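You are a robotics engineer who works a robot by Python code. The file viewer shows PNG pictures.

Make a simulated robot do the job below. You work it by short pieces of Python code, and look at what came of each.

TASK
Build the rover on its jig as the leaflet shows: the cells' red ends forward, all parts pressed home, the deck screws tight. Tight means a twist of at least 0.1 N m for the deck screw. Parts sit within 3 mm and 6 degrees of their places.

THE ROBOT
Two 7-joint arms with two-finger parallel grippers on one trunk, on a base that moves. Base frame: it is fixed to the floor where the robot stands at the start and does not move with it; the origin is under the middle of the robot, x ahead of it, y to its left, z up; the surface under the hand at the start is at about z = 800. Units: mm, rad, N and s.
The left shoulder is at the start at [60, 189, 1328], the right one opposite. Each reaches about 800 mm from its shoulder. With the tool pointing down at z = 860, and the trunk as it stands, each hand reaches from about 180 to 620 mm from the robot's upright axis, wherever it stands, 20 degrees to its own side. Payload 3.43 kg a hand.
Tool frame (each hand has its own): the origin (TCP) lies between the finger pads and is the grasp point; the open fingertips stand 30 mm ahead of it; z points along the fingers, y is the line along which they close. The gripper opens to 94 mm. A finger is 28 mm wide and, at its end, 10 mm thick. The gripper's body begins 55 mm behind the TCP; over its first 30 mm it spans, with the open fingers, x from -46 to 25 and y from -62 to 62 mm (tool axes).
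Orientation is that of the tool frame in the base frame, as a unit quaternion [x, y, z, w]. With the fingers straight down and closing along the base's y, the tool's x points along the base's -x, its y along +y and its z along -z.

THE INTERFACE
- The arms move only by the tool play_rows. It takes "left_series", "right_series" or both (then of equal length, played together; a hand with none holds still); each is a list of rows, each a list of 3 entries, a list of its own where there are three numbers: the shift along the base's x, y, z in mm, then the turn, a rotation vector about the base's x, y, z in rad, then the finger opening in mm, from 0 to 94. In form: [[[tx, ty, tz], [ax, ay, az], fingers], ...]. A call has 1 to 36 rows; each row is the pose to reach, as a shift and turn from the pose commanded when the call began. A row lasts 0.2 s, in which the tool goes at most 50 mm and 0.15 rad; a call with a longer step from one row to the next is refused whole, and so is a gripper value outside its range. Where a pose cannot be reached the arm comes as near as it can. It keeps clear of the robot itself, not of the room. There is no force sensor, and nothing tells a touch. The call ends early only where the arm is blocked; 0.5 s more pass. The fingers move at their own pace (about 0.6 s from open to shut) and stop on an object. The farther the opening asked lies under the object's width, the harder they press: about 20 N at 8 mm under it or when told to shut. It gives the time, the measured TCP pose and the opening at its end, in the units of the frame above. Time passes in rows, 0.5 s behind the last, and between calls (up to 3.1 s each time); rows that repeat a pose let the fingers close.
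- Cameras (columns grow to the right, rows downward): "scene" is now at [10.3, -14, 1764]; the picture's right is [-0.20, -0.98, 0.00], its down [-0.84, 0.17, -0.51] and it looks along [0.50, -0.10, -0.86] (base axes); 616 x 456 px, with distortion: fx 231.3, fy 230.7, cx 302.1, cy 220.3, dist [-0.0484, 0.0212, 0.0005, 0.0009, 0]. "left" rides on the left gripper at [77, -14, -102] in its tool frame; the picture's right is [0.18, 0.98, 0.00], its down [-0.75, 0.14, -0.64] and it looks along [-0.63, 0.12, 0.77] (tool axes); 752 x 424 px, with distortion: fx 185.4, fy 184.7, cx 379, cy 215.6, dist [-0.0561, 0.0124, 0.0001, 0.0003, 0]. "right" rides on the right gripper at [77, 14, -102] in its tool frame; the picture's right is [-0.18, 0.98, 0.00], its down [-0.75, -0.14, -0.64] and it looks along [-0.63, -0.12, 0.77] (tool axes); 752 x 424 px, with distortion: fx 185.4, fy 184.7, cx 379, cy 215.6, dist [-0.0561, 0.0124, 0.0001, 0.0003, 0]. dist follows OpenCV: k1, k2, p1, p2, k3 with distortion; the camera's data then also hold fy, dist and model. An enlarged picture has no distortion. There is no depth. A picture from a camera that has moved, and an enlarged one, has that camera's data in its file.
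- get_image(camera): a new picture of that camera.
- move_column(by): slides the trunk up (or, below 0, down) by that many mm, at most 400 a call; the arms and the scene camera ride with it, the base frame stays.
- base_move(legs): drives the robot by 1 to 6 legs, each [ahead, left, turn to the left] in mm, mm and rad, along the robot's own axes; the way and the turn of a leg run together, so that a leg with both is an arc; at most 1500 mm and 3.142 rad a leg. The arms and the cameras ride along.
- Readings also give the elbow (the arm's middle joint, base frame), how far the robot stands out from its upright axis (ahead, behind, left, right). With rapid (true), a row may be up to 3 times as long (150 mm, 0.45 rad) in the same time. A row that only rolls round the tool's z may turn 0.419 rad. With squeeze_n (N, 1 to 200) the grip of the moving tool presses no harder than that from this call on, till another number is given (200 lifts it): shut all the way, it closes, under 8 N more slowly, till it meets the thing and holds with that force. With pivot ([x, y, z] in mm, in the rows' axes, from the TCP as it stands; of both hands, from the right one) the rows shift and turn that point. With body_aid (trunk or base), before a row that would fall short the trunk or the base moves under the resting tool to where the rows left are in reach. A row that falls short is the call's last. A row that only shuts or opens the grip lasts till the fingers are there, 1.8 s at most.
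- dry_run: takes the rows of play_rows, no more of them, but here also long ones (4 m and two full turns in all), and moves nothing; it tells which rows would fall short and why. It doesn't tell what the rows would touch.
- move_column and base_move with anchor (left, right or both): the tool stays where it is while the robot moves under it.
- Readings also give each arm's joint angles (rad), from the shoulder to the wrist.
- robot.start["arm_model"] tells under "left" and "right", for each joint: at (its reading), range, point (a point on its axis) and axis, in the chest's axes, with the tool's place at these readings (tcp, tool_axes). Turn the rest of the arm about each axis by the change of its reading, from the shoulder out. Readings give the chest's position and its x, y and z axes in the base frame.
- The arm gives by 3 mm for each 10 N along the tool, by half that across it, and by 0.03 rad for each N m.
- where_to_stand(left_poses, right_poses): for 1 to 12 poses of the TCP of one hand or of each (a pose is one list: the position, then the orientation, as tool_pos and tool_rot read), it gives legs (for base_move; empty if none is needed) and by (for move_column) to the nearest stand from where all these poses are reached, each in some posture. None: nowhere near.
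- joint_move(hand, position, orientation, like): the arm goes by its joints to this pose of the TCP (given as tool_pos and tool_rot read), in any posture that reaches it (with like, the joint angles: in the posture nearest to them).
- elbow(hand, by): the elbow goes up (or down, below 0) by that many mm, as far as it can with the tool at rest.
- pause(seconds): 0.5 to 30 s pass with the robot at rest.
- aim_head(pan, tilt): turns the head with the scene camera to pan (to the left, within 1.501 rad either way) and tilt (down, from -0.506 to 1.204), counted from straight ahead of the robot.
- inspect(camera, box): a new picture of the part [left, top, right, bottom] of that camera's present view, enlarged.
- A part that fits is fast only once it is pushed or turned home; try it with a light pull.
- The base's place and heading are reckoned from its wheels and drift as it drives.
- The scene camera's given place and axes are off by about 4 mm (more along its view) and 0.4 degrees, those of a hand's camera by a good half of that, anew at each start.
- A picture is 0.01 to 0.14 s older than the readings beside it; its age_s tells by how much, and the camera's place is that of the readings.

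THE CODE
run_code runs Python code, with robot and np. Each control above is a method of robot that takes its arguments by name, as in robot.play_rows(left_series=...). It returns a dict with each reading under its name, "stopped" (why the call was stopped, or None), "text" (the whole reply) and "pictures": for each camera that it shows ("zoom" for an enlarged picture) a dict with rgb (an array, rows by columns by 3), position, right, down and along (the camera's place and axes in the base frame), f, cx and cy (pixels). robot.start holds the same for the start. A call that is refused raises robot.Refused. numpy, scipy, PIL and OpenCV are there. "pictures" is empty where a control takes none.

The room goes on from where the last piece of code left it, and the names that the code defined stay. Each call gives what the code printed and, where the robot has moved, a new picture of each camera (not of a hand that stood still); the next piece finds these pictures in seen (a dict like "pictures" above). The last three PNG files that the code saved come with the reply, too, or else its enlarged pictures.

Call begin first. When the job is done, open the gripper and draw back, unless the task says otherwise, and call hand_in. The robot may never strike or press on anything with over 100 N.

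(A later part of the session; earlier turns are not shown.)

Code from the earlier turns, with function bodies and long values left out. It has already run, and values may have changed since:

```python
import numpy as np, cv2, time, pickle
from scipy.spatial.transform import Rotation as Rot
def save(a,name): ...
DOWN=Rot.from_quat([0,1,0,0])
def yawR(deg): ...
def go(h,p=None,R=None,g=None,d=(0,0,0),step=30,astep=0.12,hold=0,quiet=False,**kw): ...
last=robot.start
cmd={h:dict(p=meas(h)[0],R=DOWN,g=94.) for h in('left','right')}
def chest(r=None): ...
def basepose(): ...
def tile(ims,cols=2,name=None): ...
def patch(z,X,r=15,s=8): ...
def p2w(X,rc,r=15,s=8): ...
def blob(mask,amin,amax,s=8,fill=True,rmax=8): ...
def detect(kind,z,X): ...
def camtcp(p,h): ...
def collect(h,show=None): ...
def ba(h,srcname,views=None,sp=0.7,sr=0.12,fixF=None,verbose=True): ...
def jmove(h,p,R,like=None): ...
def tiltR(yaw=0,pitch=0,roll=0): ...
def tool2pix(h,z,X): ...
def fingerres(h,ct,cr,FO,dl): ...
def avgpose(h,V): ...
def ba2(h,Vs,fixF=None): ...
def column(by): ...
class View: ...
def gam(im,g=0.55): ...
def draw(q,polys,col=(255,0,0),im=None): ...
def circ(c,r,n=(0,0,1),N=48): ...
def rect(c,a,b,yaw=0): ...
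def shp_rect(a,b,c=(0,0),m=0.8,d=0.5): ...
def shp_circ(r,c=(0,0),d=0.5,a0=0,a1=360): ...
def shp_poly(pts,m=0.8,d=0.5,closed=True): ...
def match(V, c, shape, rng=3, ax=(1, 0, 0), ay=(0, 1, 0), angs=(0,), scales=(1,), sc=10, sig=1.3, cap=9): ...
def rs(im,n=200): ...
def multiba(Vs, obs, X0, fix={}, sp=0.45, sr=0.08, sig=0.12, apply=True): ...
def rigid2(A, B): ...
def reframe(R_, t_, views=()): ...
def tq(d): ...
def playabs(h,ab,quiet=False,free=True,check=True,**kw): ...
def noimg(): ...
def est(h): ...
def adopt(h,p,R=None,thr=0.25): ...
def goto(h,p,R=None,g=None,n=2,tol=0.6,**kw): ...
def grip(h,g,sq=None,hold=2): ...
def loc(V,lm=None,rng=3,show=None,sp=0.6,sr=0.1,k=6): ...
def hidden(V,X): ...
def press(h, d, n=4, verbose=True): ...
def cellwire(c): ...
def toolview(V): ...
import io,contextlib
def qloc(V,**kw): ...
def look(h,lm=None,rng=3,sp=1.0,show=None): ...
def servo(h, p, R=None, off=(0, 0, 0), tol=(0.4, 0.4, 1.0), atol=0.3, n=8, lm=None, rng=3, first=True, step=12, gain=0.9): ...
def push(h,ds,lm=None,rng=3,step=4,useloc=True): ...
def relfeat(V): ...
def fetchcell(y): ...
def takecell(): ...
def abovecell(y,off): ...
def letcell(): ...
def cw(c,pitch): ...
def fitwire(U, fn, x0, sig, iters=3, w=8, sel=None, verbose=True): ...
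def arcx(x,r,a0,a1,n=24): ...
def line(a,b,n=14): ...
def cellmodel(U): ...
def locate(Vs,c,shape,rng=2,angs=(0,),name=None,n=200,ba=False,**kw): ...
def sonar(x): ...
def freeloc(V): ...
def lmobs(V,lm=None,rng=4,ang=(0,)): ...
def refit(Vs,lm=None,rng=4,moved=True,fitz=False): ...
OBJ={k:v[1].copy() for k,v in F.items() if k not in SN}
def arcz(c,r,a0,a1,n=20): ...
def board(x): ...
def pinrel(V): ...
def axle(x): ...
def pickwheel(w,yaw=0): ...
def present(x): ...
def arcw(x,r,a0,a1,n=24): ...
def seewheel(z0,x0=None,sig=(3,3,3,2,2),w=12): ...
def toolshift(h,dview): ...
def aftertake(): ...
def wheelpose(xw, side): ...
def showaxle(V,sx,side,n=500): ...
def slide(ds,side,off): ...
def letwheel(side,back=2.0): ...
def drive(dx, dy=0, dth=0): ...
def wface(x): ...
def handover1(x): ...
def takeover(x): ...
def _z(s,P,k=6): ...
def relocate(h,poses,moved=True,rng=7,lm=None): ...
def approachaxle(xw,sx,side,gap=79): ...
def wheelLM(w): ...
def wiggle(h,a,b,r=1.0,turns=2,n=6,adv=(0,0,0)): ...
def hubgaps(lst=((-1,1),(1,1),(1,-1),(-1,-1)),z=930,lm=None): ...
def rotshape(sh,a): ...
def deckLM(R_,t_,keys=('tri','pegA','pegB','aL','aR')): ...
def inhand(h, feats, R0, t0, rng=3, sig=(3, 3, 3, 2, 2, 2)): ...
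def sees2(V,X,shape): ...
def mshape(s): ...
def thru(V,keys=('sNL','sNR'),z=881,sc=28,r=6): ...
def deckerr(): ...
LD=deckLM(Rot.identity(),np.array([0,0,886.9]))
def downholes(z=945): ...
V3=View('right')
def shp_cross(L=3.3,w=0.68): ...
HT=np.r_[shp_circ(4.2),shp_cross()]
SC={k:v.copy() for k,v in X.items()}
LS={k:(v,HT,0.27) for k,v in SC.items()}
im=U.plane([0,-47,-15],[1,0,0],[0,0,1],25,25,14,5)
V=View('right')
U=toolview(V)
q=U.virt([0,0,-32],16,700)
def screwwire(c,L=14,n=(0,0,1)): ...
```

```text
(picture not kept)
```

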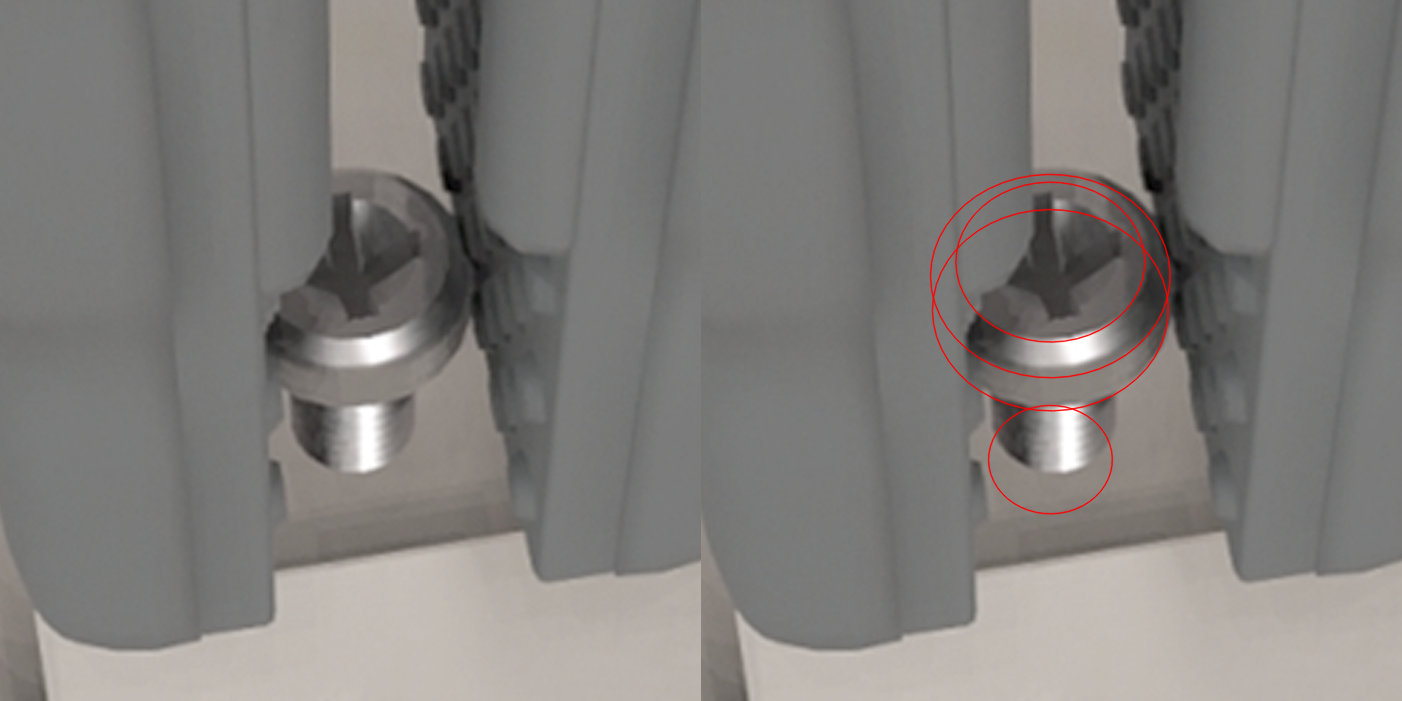

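```python
print(list(OBJ))
for k in SC: OBJ[k]=SC[k].copy()
e,T=est('right'); adopt('right',e,T)
go('right',p=[-30,-200,975],R=DOWN,free=False)
Vs=[]
for p,yw in [((20,-45,965),0),((50,0,965),0),((0,-20,965),60)]:
    go('right',p=p,R=yawR(yw),free=False); V=View('right'); V.cover([v[0] for v in LD.values()]+[[sx*45,sy*49,887] for sx in(1,-1) for sy in (1,-1)],6,90); Vs.append(V); print(last['right_joint angles'])
refit(Vs,lm=LD,rng=6,fitz=True)
tile([v.top(887,(-70,70),(-65,65),4,0) for v in Vs],3,'a.png')
print(basepose(),chest()[0])
```

```text
['tri', 'h1', 'h2', 'h3', 'h4', 'w1', 'w2', 'w3', 'board', 'w4']
right meas [ -28.98 -200.99  977.5 ] err [ 1.02 -0.99  2.5 ] roterr(deg) [-0.22  0.14 -0.34] gap 9.8 stopped None t 1043.0
right meas [ 21.49 -45.93 964.3 ] err [ 1.49 -0.93 -0.7 ] roterr(deg) [-0.32  0.26 -0.34] gap 9.8 stopped None t 1045.3
[-0.354, 0.468, 0.716, 1.504, -0.009, 0.457, 0.386]
right meas [ 49.68  -1.55 964.  ] err [-0.32 -1.55 -1.  ] roterr(deg) [-0.33  0.15 -0.34] gap 9.8 stopped None t 1046.8
[-0.429, 0.6, 0.63, 1.346, -0.007, 0.569, 0.459]
right meas [  1.54 -19.53 964.5 ] err [ 1.54  0.47 -0.5 ] roterr(deg) [-0.25  0.27  0.13] gap 9.8 stopped None t 1049.5
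[-0.442, 0.45, 0.724, 1.538, -0.007, 0.433, -0.574]
refit yaw 0.43 t [-0.58 -0.43  1.14] res [0.01 0.06 0.01 0.06 0.13 0.05 0.01 0.02 0.07 0.08 0.01 0.03 0.03] [['tri', 'pegA', 'pegB', 'aL', 'aR'], ['tri', 'pegA', 'pegB', 'aL', 'aR'], ['tri', 'pegB', 'aR']]
(array([-397.09,    4.74]), np.float64(0.010189972946928139)) [-394.16    7.49 1227.46]
at 1050 s; pictures: scene, right, n.png, a.png
```

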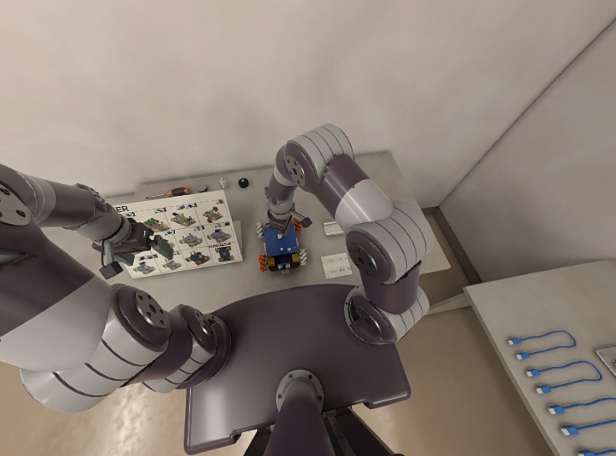

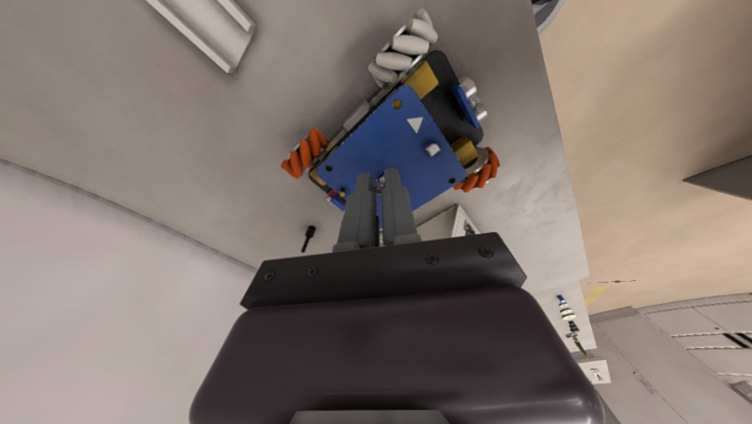

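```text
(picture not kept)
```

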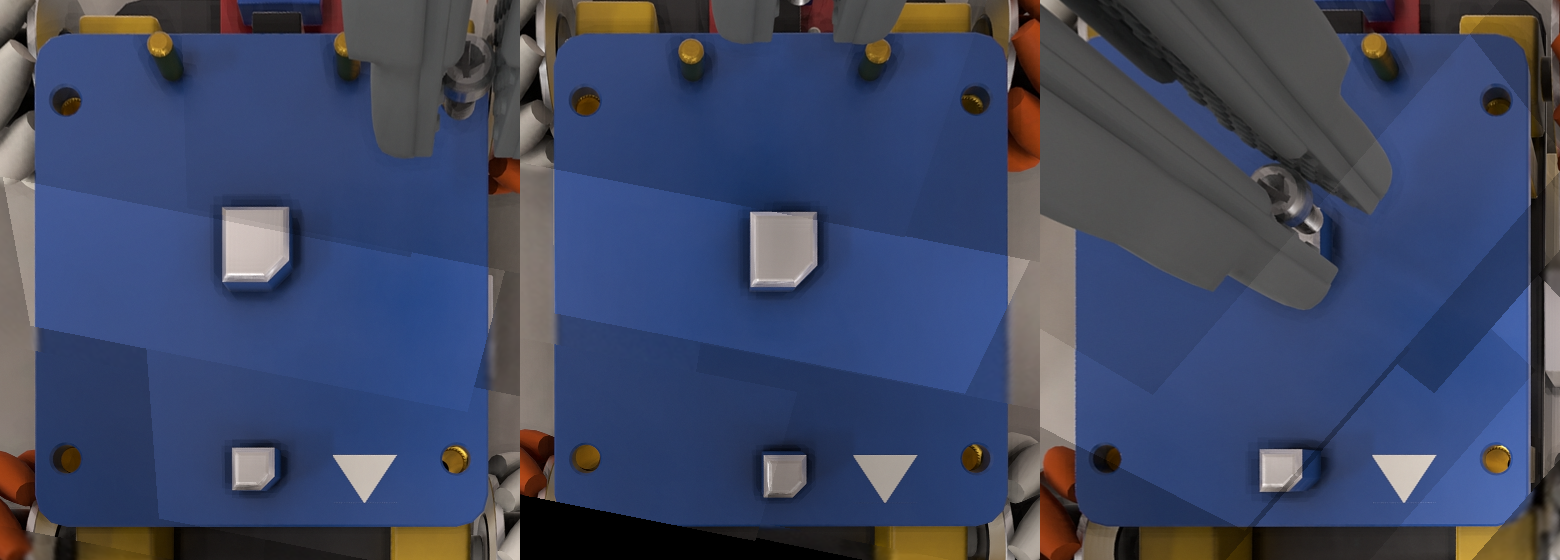

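```python
ims=[];HO={}
for sx in(1,-1):
    for sy in (1,-1):
        c=np.array([sx*45,sy*49,886.9]); Ps=[]
        for v in Vs:
            if not v.sees(c) or hidden(v,c): continue
            P,a,s_,sc,im=match(v,c,shp_circ(3.6),1.5,scales=(1,)); 
            if sc>0.15: Ps.append(P)
            print(sx,sy,P,round(sc,2))
        v=min([v for v in Vs if v.sees(c) and not hidden(v,c)],key=lambda v:np.linalg.norm((v.o-c)[:2]))
        q=v.virt(c,6,300,up=(1,0,0)); ims.append(draw(q,[circ(c,3.6),circ(c-[0,0,6],3.3)],im=gam(q,0.5)))
        HO[sx,sy]=np.mean(Ps,0)
tile(ims,4,'a.png'); print(HO)
```

```text
1 1 [ 44.76  48.48 886.9 ] 0.49
1 1 [ 44.84  48.7  886.9 ] 0.48
1 -1 [ 43.72 -49.89 886.9 ] 0.28
1 -1 [ 45.06 -48.83 886.9 ] 0.46
1 -1 [ 44.78 -49.03 886.9 ] 0.48
-1 1 [-44.68  48.43 886.9 ] 0.49
-1 1 [-44.63  48.6  886.9 ] 0.51
-1 1 [-44.64  48.42 886.9 ] 0.47
-1 -1 [-44.67 -48.95 886.9 ] 0.51
-1 -1 [-44.52 -48.95 886.9 ] 0.51
-1 -1 [-44.62 -49.06 886.9 ] 0.54
{(1, 1): array([ 44.8 ,  48.59, 886.9 ]), (1, -1): array([ 44.52, -49.25, 886.9 ]), (-1, 1): array([-44.65,  48.48, 886.9 ]), (-1, -1): array([-44.61, -48.99, 886.9 ])}
at 1050 s; pictures: a.png
```

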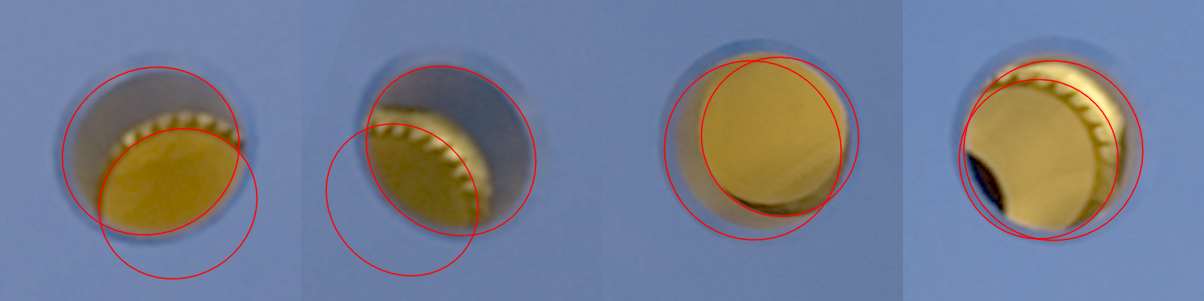

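```python
HO[1,-1]=np.array([44.9,-48.93,886.9])
LH={'H%d%d'%k:(v,shp_circ(3.6),0.35) for k,v in HO.items()}
LDH=dict(LD); LDH.update(LH)
def lmx(k): return {a:b for a,b in LDH.items() if a!='H%d%d'%k}
K=(-1,-1)
e,T=est('right'); adopt('right',e,T)
go('right',p=HO[K]+[0,0,60],R=DOWN,free=False)
V=servo('right',HO[K]+[0,0,4],DOWN,off=(-0.6,0,40),lm=lmx(K),tol=(0.3,0.3,1),atol=0.45)
V.zoom(HO[K],6)
q=V.virt(HO[K]+[0,0,8],14,700); c=V.p+V.R.apply([-0.6,0,24.9])
tile([gam(q,0.7),draw(q,screwwire(c,11)+[circ(HO[K],3.6)],im=gam(q,0.7))],2,'a.png'); print(last['right_joint angles'])
```

```text
right meas [-45.   -49.47 944.76] err [-0.39 -0.49 -2.14] roterr(deg) [ 0.1  -0.13  0.03] gap 9.8 stopped None t 1052.8
servo 7 err [-0.14  0.17 -0.04] rot [0.03 0.17 0.26] tcp [-45.23 -48.84 930.86] loc {'tri': 0.63, 'pegA': 0.68, 'pegB': 0.62, 'H-11': 0.5} gap 9.8
[-0.419, 0.396, 0.85, 1.67, 0.002, 0.225, 0.428]
at 1061 s; pictures: scene, right, n.png, a.png
```

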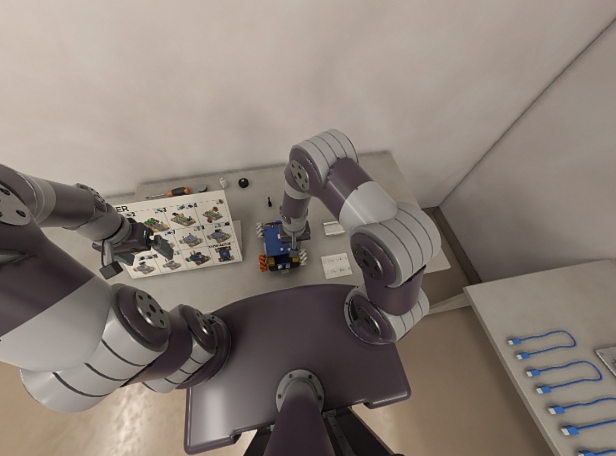

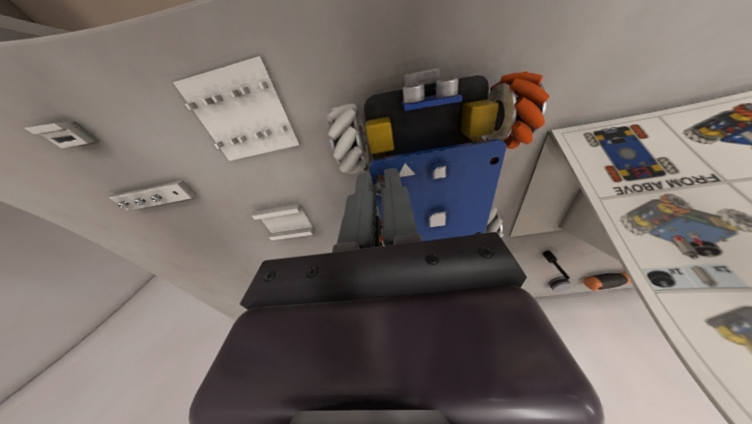

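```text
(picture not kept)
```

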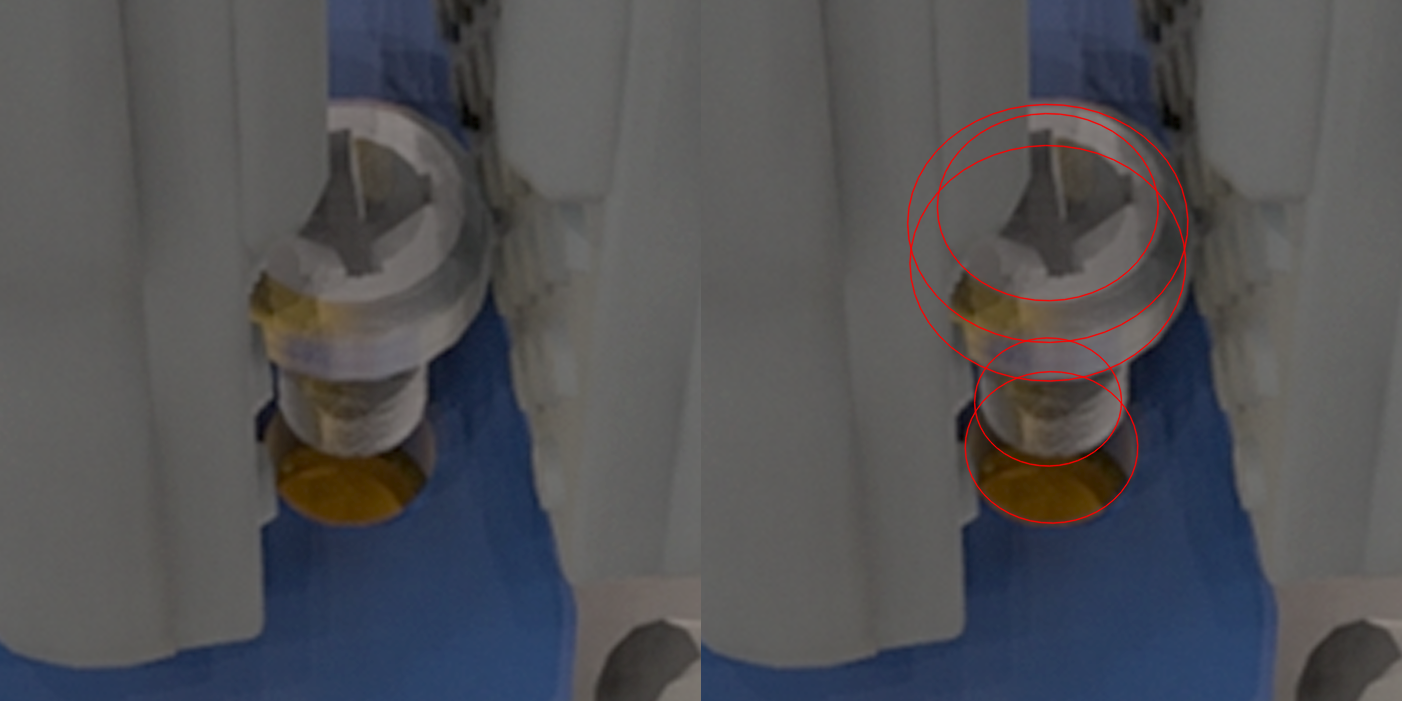

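```python
def shot(V,K,z=6,r=12,n=450,g=0.7):
    V.cover([HO[K]+[0,0,z]],6,90); return gam(V.virt(HO[K]+[0,0,z],r,n),g)
ims=[]
for d in (4,2.5,2,1.5):
    V=push('right',[[0,0,-d]],lm=lmx(K)); ims.append(shot(V,K))
    if V.p[2]-cmd['right']['p'][2]>1.8: break
tile(ims,4,'a.png')
```

```text
cmd [-45.23 -48.84 926.86] at [-45.75 -49.09 926.96] lag 0.1 side [-0.52 -0.24 -0.  ] rot [ 0.03 -0.01 -0.04] gap 9.8
  cmd [-45.23 -48.84 924.36] at [-46.08 -49.15 925.36] lag 1.0 side [-0.85 -0.3  -0.  ] rot [-0.06 -0.07 -0.06] gap 9.8
  cmd [-45.23 -48.84 922.36] at [-46.09 -48.26 923.64] lag 1.3 side [-0.86  0.58 -0.  ] rot [-0.08 -0.1  -0.01] gap 9.8
  cmd [-45.23 -48.84 920.86] at [-46.08 -48.47 921.69] lag 0.8 side [-0.85  0.38 -0.  ] rot [ 0.04 -0.08  0.04] gap 9.8
at 1065 s; pictures: scene, right, n.png, a.png
```

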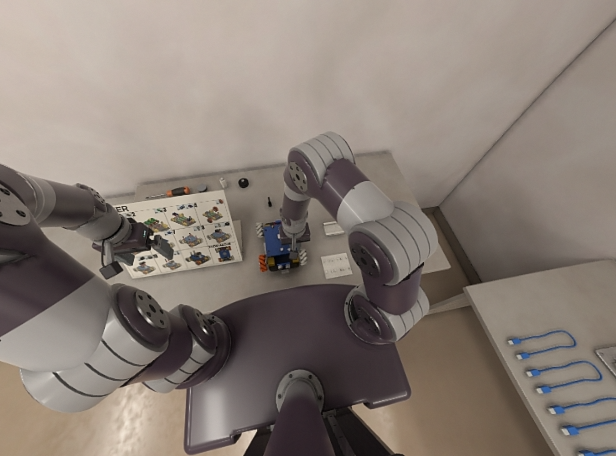

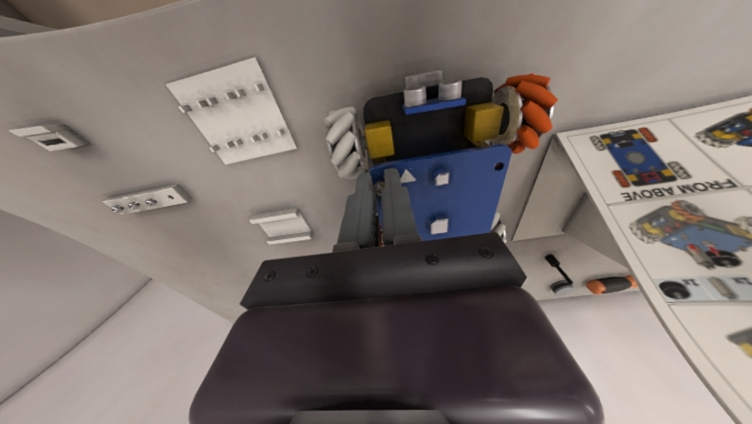

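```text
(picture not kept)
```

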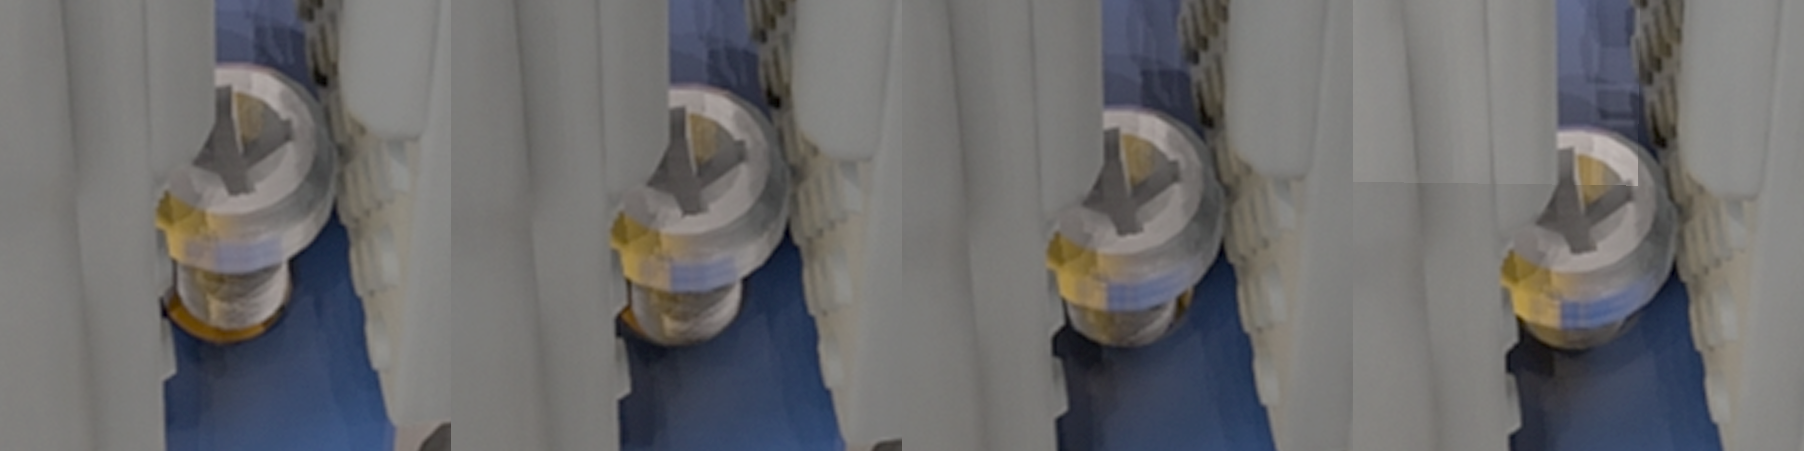

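```python
ims=[]
for d in ([0.8,0,-1.2],[0,0,-1.2],[0,0,-1.0]):
    V=push('right',[d],lm=lmx(K)); ims.append(shot(V,K))
    if V.p[2]-cmd['right']['p'][2]>2.2: break
tile(ims,4,'a.png')
```

```text
cmd [-44.43 -48.84 919.66] at [-45.38 -48.61 920.97] lag 1.6 side [-0.05  0.23 -0.04] rot [ 0.06 -0.06 -0.07] gap 9.8
  cmd [-44.43 -48.84 918.46] at [-45.31 -48.08 919.21] lag 0.8 side [-0.88  0.77 -0.  ] rot [-0.01 -0.04 -0.26] gap 9.8
  cmd [-44.43 -48.84 917.46] at [-45.33 -48.07 919.2 ] lag 1.7 side [-0.9   0.77 -0.  ] rot [-0.02 -0.07 -0.26] gap 9.8
at 1068 s; pictures: scene, n.png, a.png
```

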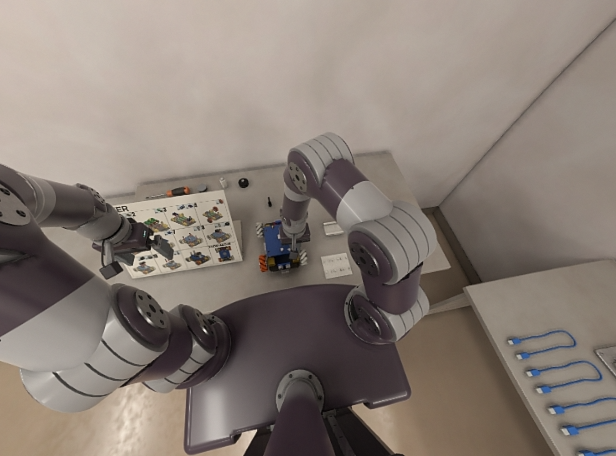

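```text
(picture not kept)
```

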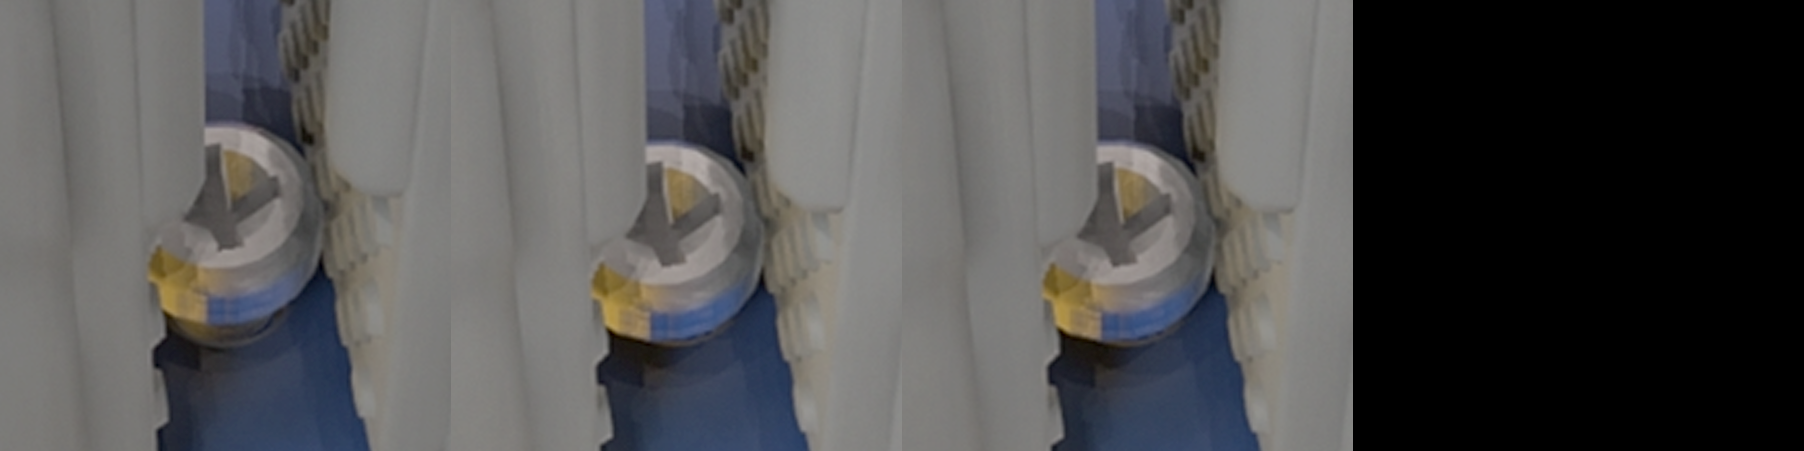

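```python
def yawof(R): return np.degrees((R*DOWN.inv()).as_euler('zyx')[0])
def roll(h,deg,dz=0,off=(0,0,0),g=None,step=20,hold=1,**kw):
    # turn about the tool's own z by deg (counter-clockwise seen from above for a hand pointing down)
    c=cmd[h]; n=int(np.ceil(abs(deg)/step)); off=np.array(off,float); ax=c['p']+c['R'].apply(off); rows=[]
    for i in range(1,n+1):
        R=c['R']*Rot.from_euler('z',-deg*i/n,degrees=True); rows.append((ax-R.apply(off)+[0,0,dz*i/n],R,c['g'] if g is None else g))
    rows+= [rows[-1]]*hold
    return playabs(h,rows,quiet=True,free=False,check=False,**kw)
def stat(K,h='right'):
    V=View(h); qloc(V,lm=lmx(K),rng=3,sp=1.0)
    print('  yaw %.1f'%yawof(V.R),'tcp',V.p,'cmd-at',cmd[h]['p']-V.p,'roterr',np.degrees((V.R*cmd[h]['R'].inv()).as_rotvec()),'gap',V.gap,'j7',last[h+'_joint angles'][6])
    return V
go('right',d=[0,0,-0.5],quiet=True,free=False,check=False); V=stat(K)
ims=[]
for i in range(2):
    roll('right',-68,step=8,dz=-0.2); V=stat(K); ims.append(shot(V,K))
tile(ims,4,'a.png'); print(last['right_joint angles'])
```

```text
yaw 0.0 tcp [-45.32 -48.07 919.19] cmd-at [ 0.9  -0.77 -2.23] roterr [-0.02 -0.07 -0.26] gap 9.8 j7 0.431
  yaw -68.5 tcp [-45.09 -47.74 919.03] cmd-at [ 0.66 -1.11 -2.27] roterr [-0.31 -0.05 -0.71] gap 9.8 j7 1.639
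  yaw -136.1 tcp [-44.79 -47.97 918.83] cmd-at [ 0.37 -0.88 -2.27] roterr [-0.13 -0.11 -0.4 ] gap 9.8 j7 2.808
[-0.419, 0.435, 0.862, 1.637, -0.002, 0.209, 2.808]
at 1074 s; pictures: scene, right, n.png, a.png
```

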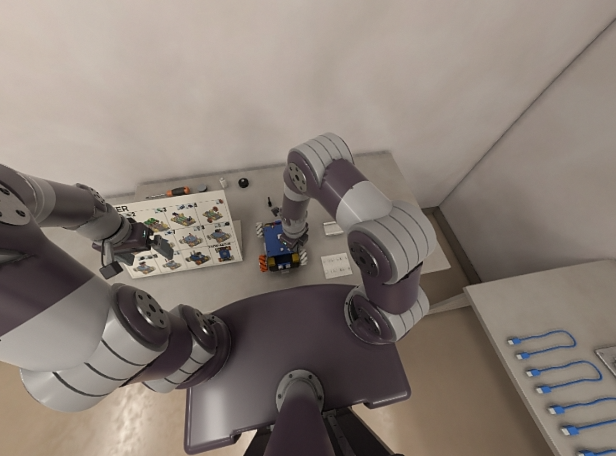

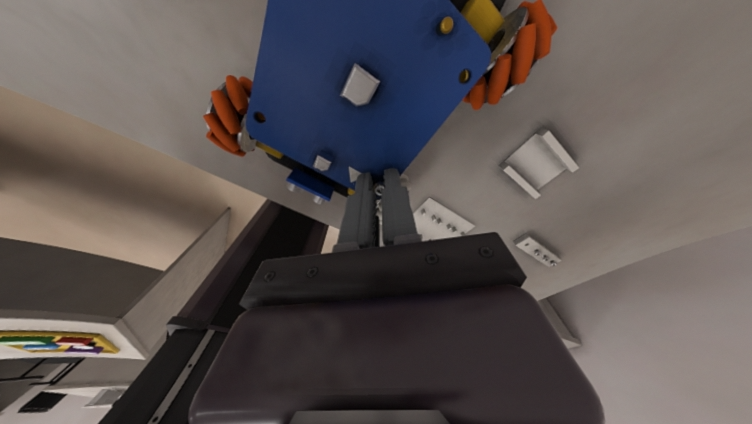

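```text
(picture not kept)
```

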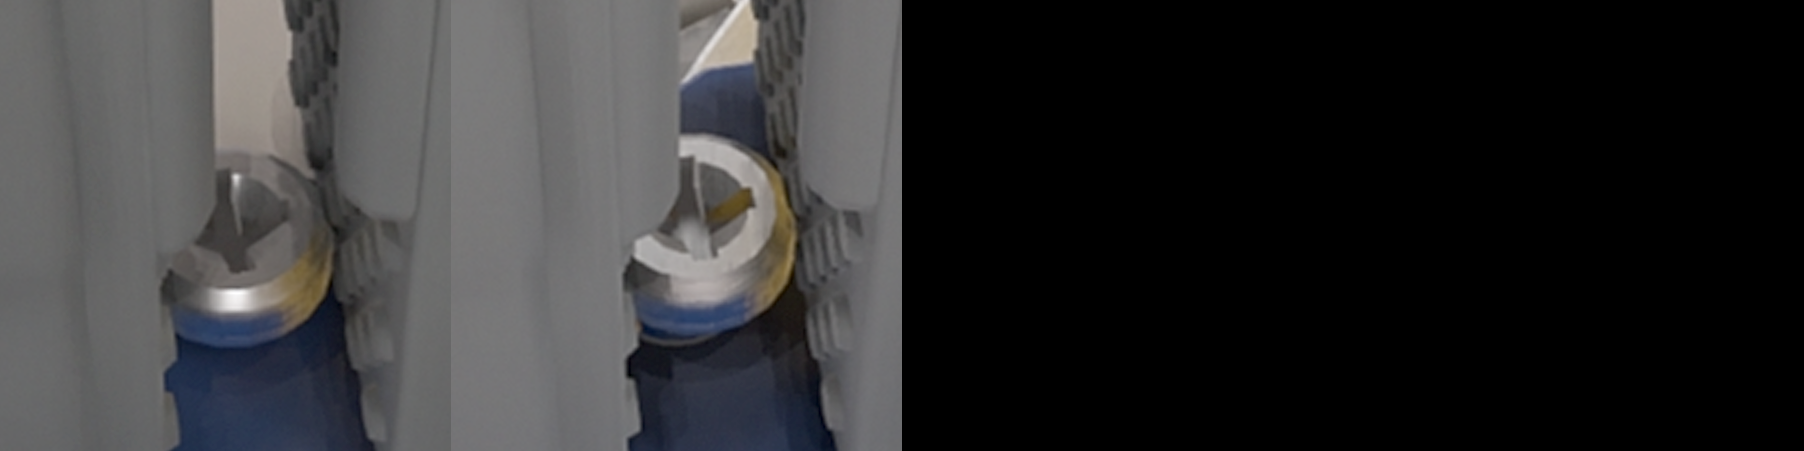

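```python
go('right',d=[-0.3,0.6,1.8],quiet=True,free=False,check=False)
grip('right',18)
def headobs(V,K,z,a0=None):
    c=HO[K].copy(); c[2]=z; V.cover([c],6,90)
    P,a,s_,sc,im=match(V,c,HT,2.5,angs=np.arange(0,90,5) if a0 is None else a0+np.arange(-6,6.1,1.5))
    return P,a,sc,im
Vs=[];ob=[];ims=[]
for d in (0,107,107,107):
    if d: roll('right',d,step=23)
    V=stat(K); P,a,sc,im=headobs(V,K,894); print(P,a,sc); Vs.append(V); ob.append((V.o,P)); ims.append(rs(im,300))
tile(ims,4,'a.png')
def rays(ob):
    A=np.zeros((3,3)); b=np.zeros(3)
    for o,P in ob:
        d=(P-o)/np.linalg.norm(P-o); M=np.eye(3)-np.outer(d,d); A+=M; b+=M@o
    return np.linalg.solve(A,b)
print(rays(ob))
```

```text
right gap 17.8
  yaw -136.0 tcp [-45.63 -48.02 919.18] cmd-at [ 0.9  -0.23 -0.82] roterr [-0.03  0.36 -0.25] gap 17.8 j7 2.786
[-45.47 -48.49 894.  ] 50 0.49441421031951904
  yaw -29.0 tcp [-44.87 -48.43 918.79] cmd-at [ 0.14  0.19 -0.43] roterr [ 0.07 -0.08 -0.28] gap 17.8 j7 0.934
[-44.76 -48.37 894.  ] 50 0.43219056725502014
  yaw 77.9 tcp [-44.44 -46.94 919.37] cmd-at [-0.29 -1.31 -1.01] roterr [-0.16  0.21 -0.34] gap 17.8 j7 -0.916
[-44.56 -48.04 894.  ] 50 0.5196264982223511
  yaw -175.2 tcp [-45.25 -47.67 920.28] cmd-at [ 0.52 -0.58 -1.92] roterr [-0.1   0.11 -0.41] gap 17.8 j7 -2.798
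[-45.51 -48.22 894.  ] 50 0.471879243850708
[-44.98 -48.26 894.67]
at 1082 s; pictures: scene, right, n.png, a.png
```

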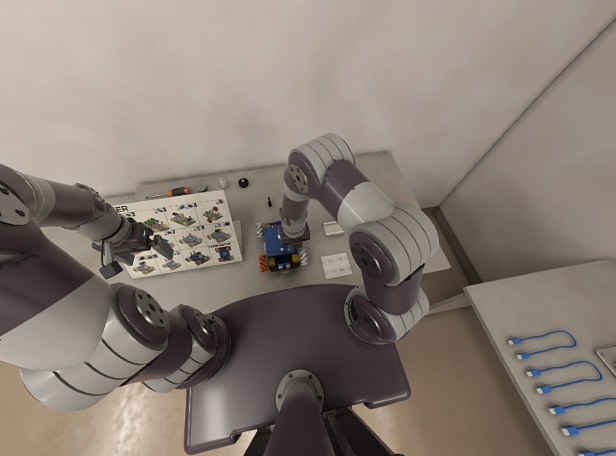

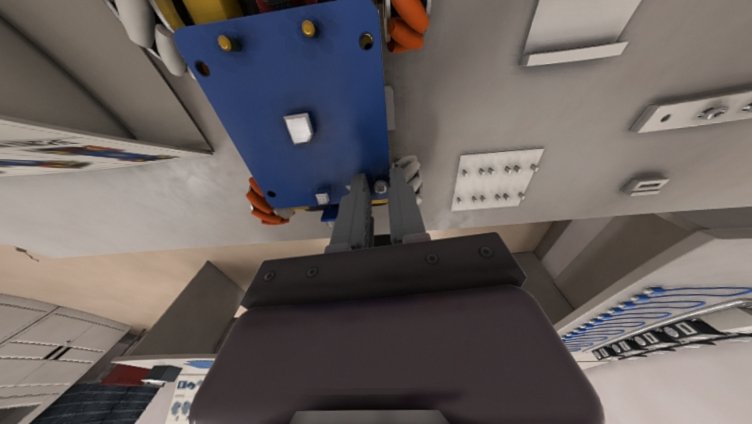

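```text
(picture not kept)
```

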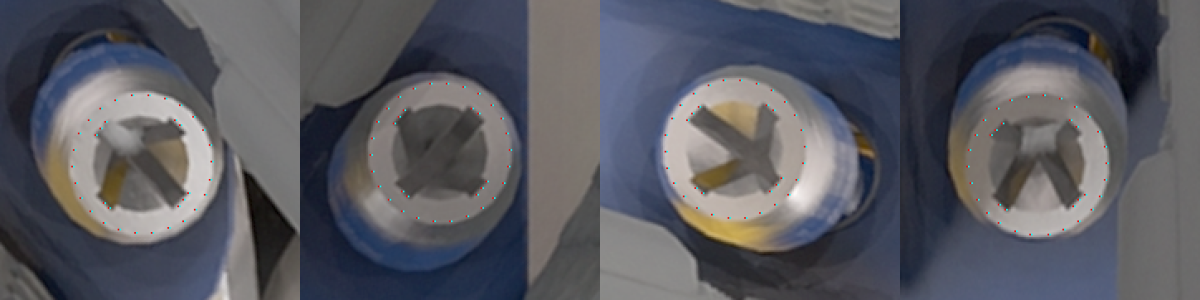

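```python
SP={K:rays(ob)}
def center(K,z,yaw,tol=0.5,n=4,h='right'):
    with contextlib.redirect_stdout(io.StringIO()) as f_:
        V=servo(h,[SP[K][0],SP[K][1],z],yawR(yaw),lm=lmx(K),tol=(tol,tol,0.5),atol=0.6,n=n,first=False)
    print(' ',f_.getvalue().strip().split(' loc')[0]); return V
def back(K,tot,zg,show=True,h='right',n=2):
    ob=[];ims=[];an=[]
    for i in range(n+1):
        if i: roll(h,tot/n,step=23)
        V=View(h); qloc(V,lm=lmx(K),rng=3,sp=1.0); P,a,sc,im=headobs(V,K,zg); ims.append(rs(im,300)); an.append((a,round(sc,2)))
        if sc>0.3: ob.append((V.o,P))
    X=rays(ob) if len(ob)>1 else None
    print('  head',X,an); return X,ims
V=center(K,919.3,185)
grip('right',0); V=stat(K)
roll('right',-162,dz=-0.6,step=15); V=stat(K)
roll('right',-162,dz=-0.6,step=15); V=stat(K)
grip('right',18)
X,ims=back(K,324,893.8); tile(ims,4,'a.png')
```

```text
servo 3 err [-0.42 -0.19 -0.4 ] rot [-0.05  0.31 -0.17] tcp [-45.4  -48.45 918.9 ]
right gap 10.1
  yaw -175.3 tcp [-45.66 -48.27 919.08] cmd-at [ 0.26 -0.18 -0.17] roterr [-0.05  0.04 -0.1 ] gap 10.1 j7 -2.798
  yaw 22.8 tcp [-44.09 -47.6  918.3 ] cmd-at [-1.3  -0.85  0.01] roterr [-0.09 -0.16 -0.05] gap 10.1 j7 0.052
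  yaw -139.2 tcp [-45.45 -48.71 917.99] cmd-at [ 0.05  0.26 -0.29] roterr [ 0.13  0.11 -0.04] gap 10.1 j7 2.824
right gap 17.9
  head [-45.77 -48.44 893.62] [(np.int64(85), 0.45), (np.int64(85), 0.53), (np.int64(85), 0.46)]
at 1100 s; pictures: scene, n.png, a.png
```

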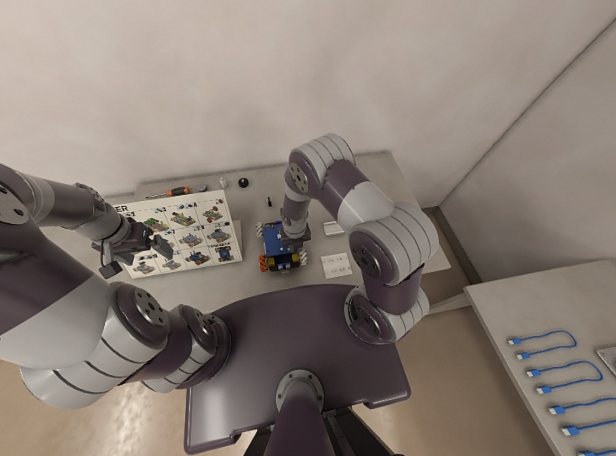

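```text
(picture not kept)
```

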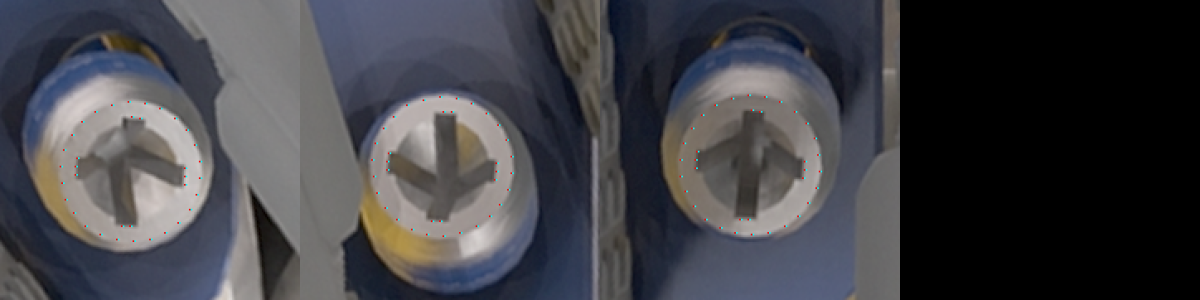

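```python
go('right',d=[0,0,35],free=False,quiet=True)
roll('right',-185,step=23); 
def holecheck(K,h='right'):
    # camera straight above the hole
    go(h,p=HO[K]+[77,-14 if h=='right' else 14,62],R=DOWN,free=False,quiet=True)
    V=look(h,lmx(K)); c=HO[K]; V.cover([c],6,90)
    P,a,s_,sc,im=match(V,c,shp_circ(3.6),1.5)
    q=V.virt(c,6,360,up=(1,0,0)); print(K,'cam off',V.o-c,'hole',P,round(sc,2))
    return V,draw(q,[circ(P,3.6),[P-[0,0,6]]],im=gam(q,0.6))
ims=[];Vh={}
for k in [(-1,-1),(1,-1),(1,1),(-1,1)]:
    Vh[k],im=holecheck(k); ims.append(im)
tile(ims,4,'a.png')
```

```text
(-1, -1) cam off [ -1.1    0.71 164.12] hole [-43.61 -49.29 886.9 ] 0.31
(1, -1) cam off [ -2.99  -0.31 165.19] hole [ 45.27 -49.01 886.9 ] 0.62
(1, 1) cam off [ -1.68   1.08 165.57] hole [ 45.01  48.84 886.9 ] 0.59
(-1, 1) cam off [ -2.82   0.62 164.91] hole [-44.84  48.61 886.9 ] 0.45
at 1110 s; pictures: scene, right, n.png, a.png
```

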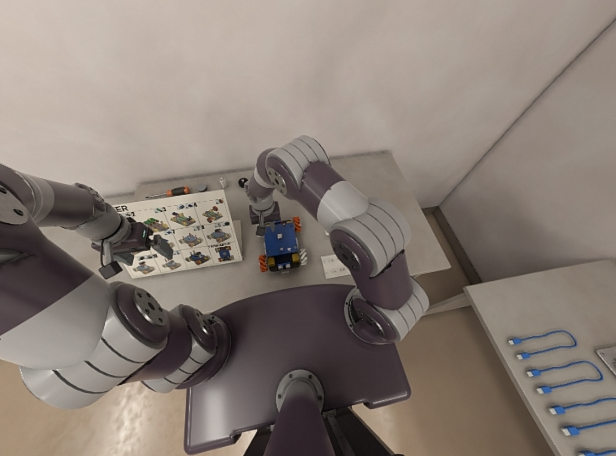

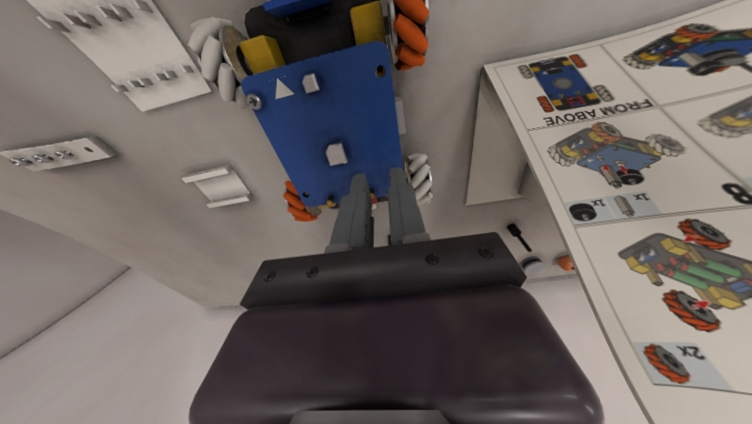

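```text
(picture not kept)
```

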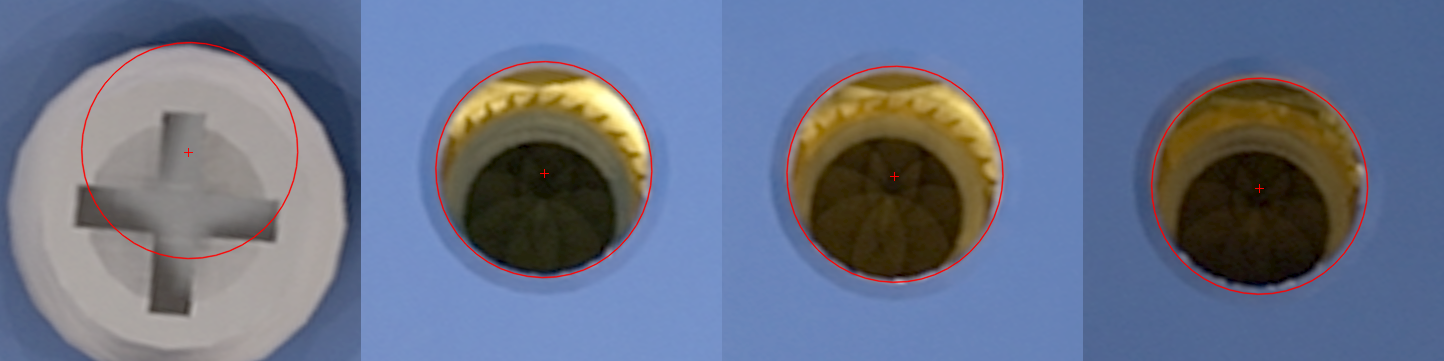

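```python
HO[1,-1]=np.array([45.05,-48.95,886.9]); HO[1,1]=np.array([44.9,48.75,886.9]); HO[-1,1]=np.array([-44.75,48.55,886.9])
LH={'H%d%d'%k:(v,shp_circ(3.6),0.35) for k,v in HO.items() if k!=(-1,-1)}
LDH=dict(LD); LDH.update(LH)
left_s=['s1','s2','s3']; empty_s=['s0']
def LSc():
    d={k:(OBJ[k],HT,0.27) for k in left_s}
    for k in empty_s:
        if 'e'+k in OBJ: d['e'+k]=(OBJ['e'+k],shp_circ(EHR),0.3)
    return d
e,T=est('right'); adopt('right',e,T)
go('right',p=[-30,-200,960],R=DOWN,g=24,free=False,quiet=True)
go('right',p=OBJ['s1']+[10,0,62],free=False)
V=look('right',LSc(),rng=5); print(V.msg)
c=OBJ['s0']-[0,0,9]; V.cover([c],6,90)
P,a,s_,sc,im=match(V,c,shp_circ(3.6),2,scales=np.arange(0.85,1.3,0.04)); print(P-c,s_*3.6,sc); save(im,'a.png')
```

```text
right meas [ -28.16 -393.24  877.56] err [ 1.06 -0.13 -2.12] roterr(deg) [-0.14 -0.22  0.03] gap 23.8 stopped None t 1115.2
loc {'s1': 0.36, 's2': 0.34, 's3': 0.35} E [-0.18  0.61 -0.36  0.01  0.   -0.  ] res [0.01 0.03 0.02] tcp [ -28.12 -392.38  877.47] rot [ 0.17 -0.26  0.16]
[0.14 0.08 0.  ] 3.4920000000000004 0.5924867987632751
at 1116 s; pictures: scene, right, n.png, a.png
```

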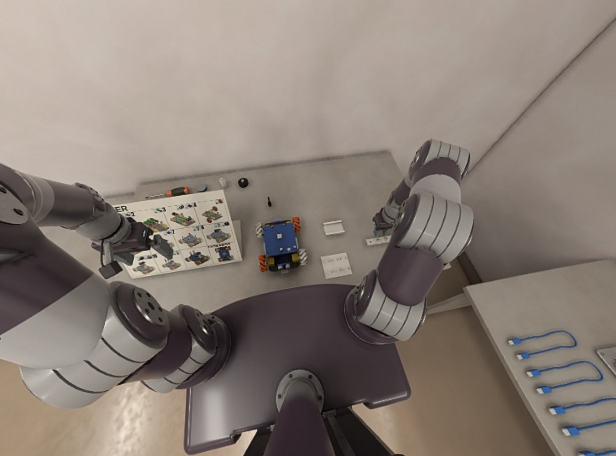

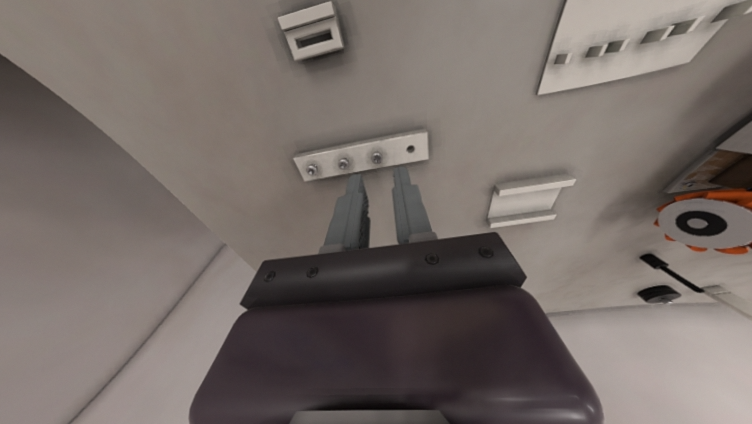

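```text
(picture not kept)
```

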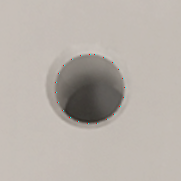

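```python
EHR=3.5
for k in SC: OBJ['e'+k]=OBJ[k]-[0,0,9]+[0.1,0.05,0]
def pickscrew(k):
    h='right'
    servo(h,OBJ[k]+[0,0,40],DOWN,lm=LSc(),rng=4,tol=(0.6,0.6,1),atol=0.5,n=4)
    V=servo(h,OBJ[k]+[0,0,24.6],DOWN,lm=LSc(),rng=3,tol=(0.35,0.4,0.5),atol=0.5,step=6,n=8)
    grip(h,0,200); left_s.remove(k)
    V=look(h,LSc()); off=V.R.inv().apply(OBJ[k]-V.p); print('off',off)
    go(h,d=[0,0,14],step=4,quiet=True,free=False); go(h,d=[0,0,30],step=12,free=False,quiet=True); empty_s.append(k)
    V=View(h); V.zoom(V.p+V.R.apply([0,0,32]),6); U=toolview(V); q=U.virt([0,0,-32],14,500)
    print('gap',V.gap)
    return off,draw(q,screwwire([-off[0],-0.15,-off[2]],11),im=gam(q,0.7))
off,im1=pickscrew('s1')
K=(1,1)
e,T=est('right'); adopt('right',e,T)
go('right',p=[-30,-200,975],R=DOWN,free=False,quiet=True)
go('right',p=HO[K]+[0,0,65],R=DOWN,free=False)
V=servo('right',HO[K]+[-0.4,0,4],DOWN,off=(off[0],-0.15,off[2]+15),lm=lmx(K),tol=(0.35,0.35,1),atol=0.45)
V.zoom(HO[K],6); q=V.virt(HO[K]+[0,0,8],14,500); c=V.p+V.R.apply([off[0],-0.15,off[2]])
tile([im1,draw(q,screwwire(c,11)+[circ(HO[K],3.6)],im=gam(q,0.7))],2,'a.png'); print(last['right_joint angles'])
```

```text
servo 4 err [ 0.24 -0.04  0.96] rot [ 0.02 -0.12  0.18] tcp [ -38.98 -393.15  858.65] loc {'s1': 0.32, 's2': 0.23, 's3': 0.35, 'es0': 0.56} gap 23.8
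servo 8 err [-0.69  0.21  0.27] rot [ 0.14 -0.31  0.23] tcp [ -39.92 -392.9   842.56] loc {'s1': 0.36, 's3': 0.32, 'es0': 0.5} gap 23.8
right gap 10.0
off [-0.61 -0.05 24.83]
gap 10.0
right meas [ 45.98  49.49 951.96] err [1.08 0.74 0.06] roterr(deg) [-0.22  0.14 -0.09] gap 10.0 stopped None t 1139.2
servo 1 err [ 0.19  0.16 -0.2 ] rot [0.21 0.06 0.14] tcp [ 44.12  48.91 930.54] loc {'tri': 0.68, 'pegA': 0.68, 'pegB': 0.63, 'aR': 0.46, 'H1-1': 0.48, 'H-11': 0.52} gap 10.0
[-0.534, 0.726, 0.625, 1.227, 0.007, 0.562, 0.543]
at 1142 s; pictures: scene, right, n.png, a.png
```

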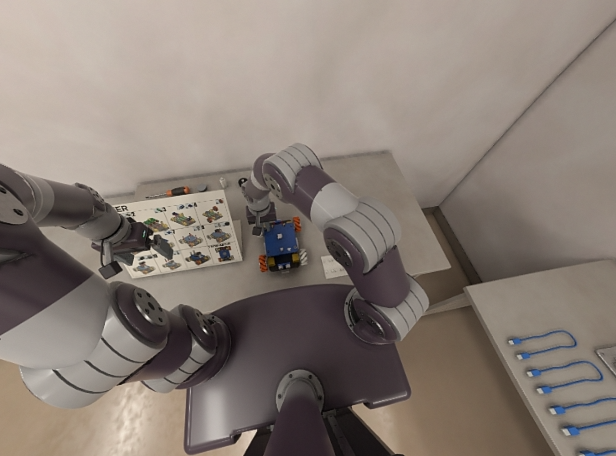

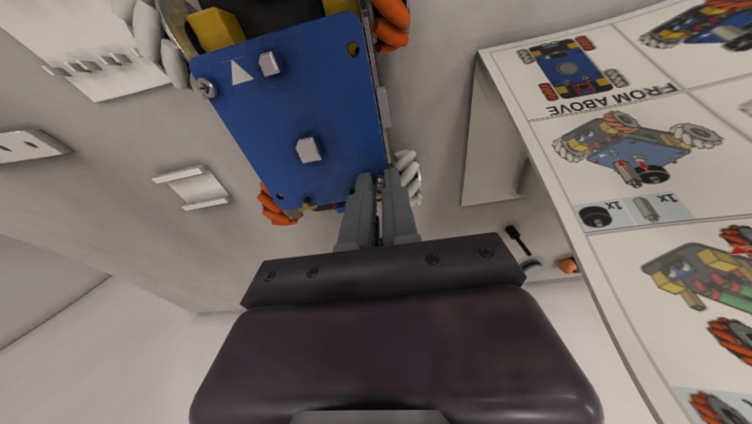

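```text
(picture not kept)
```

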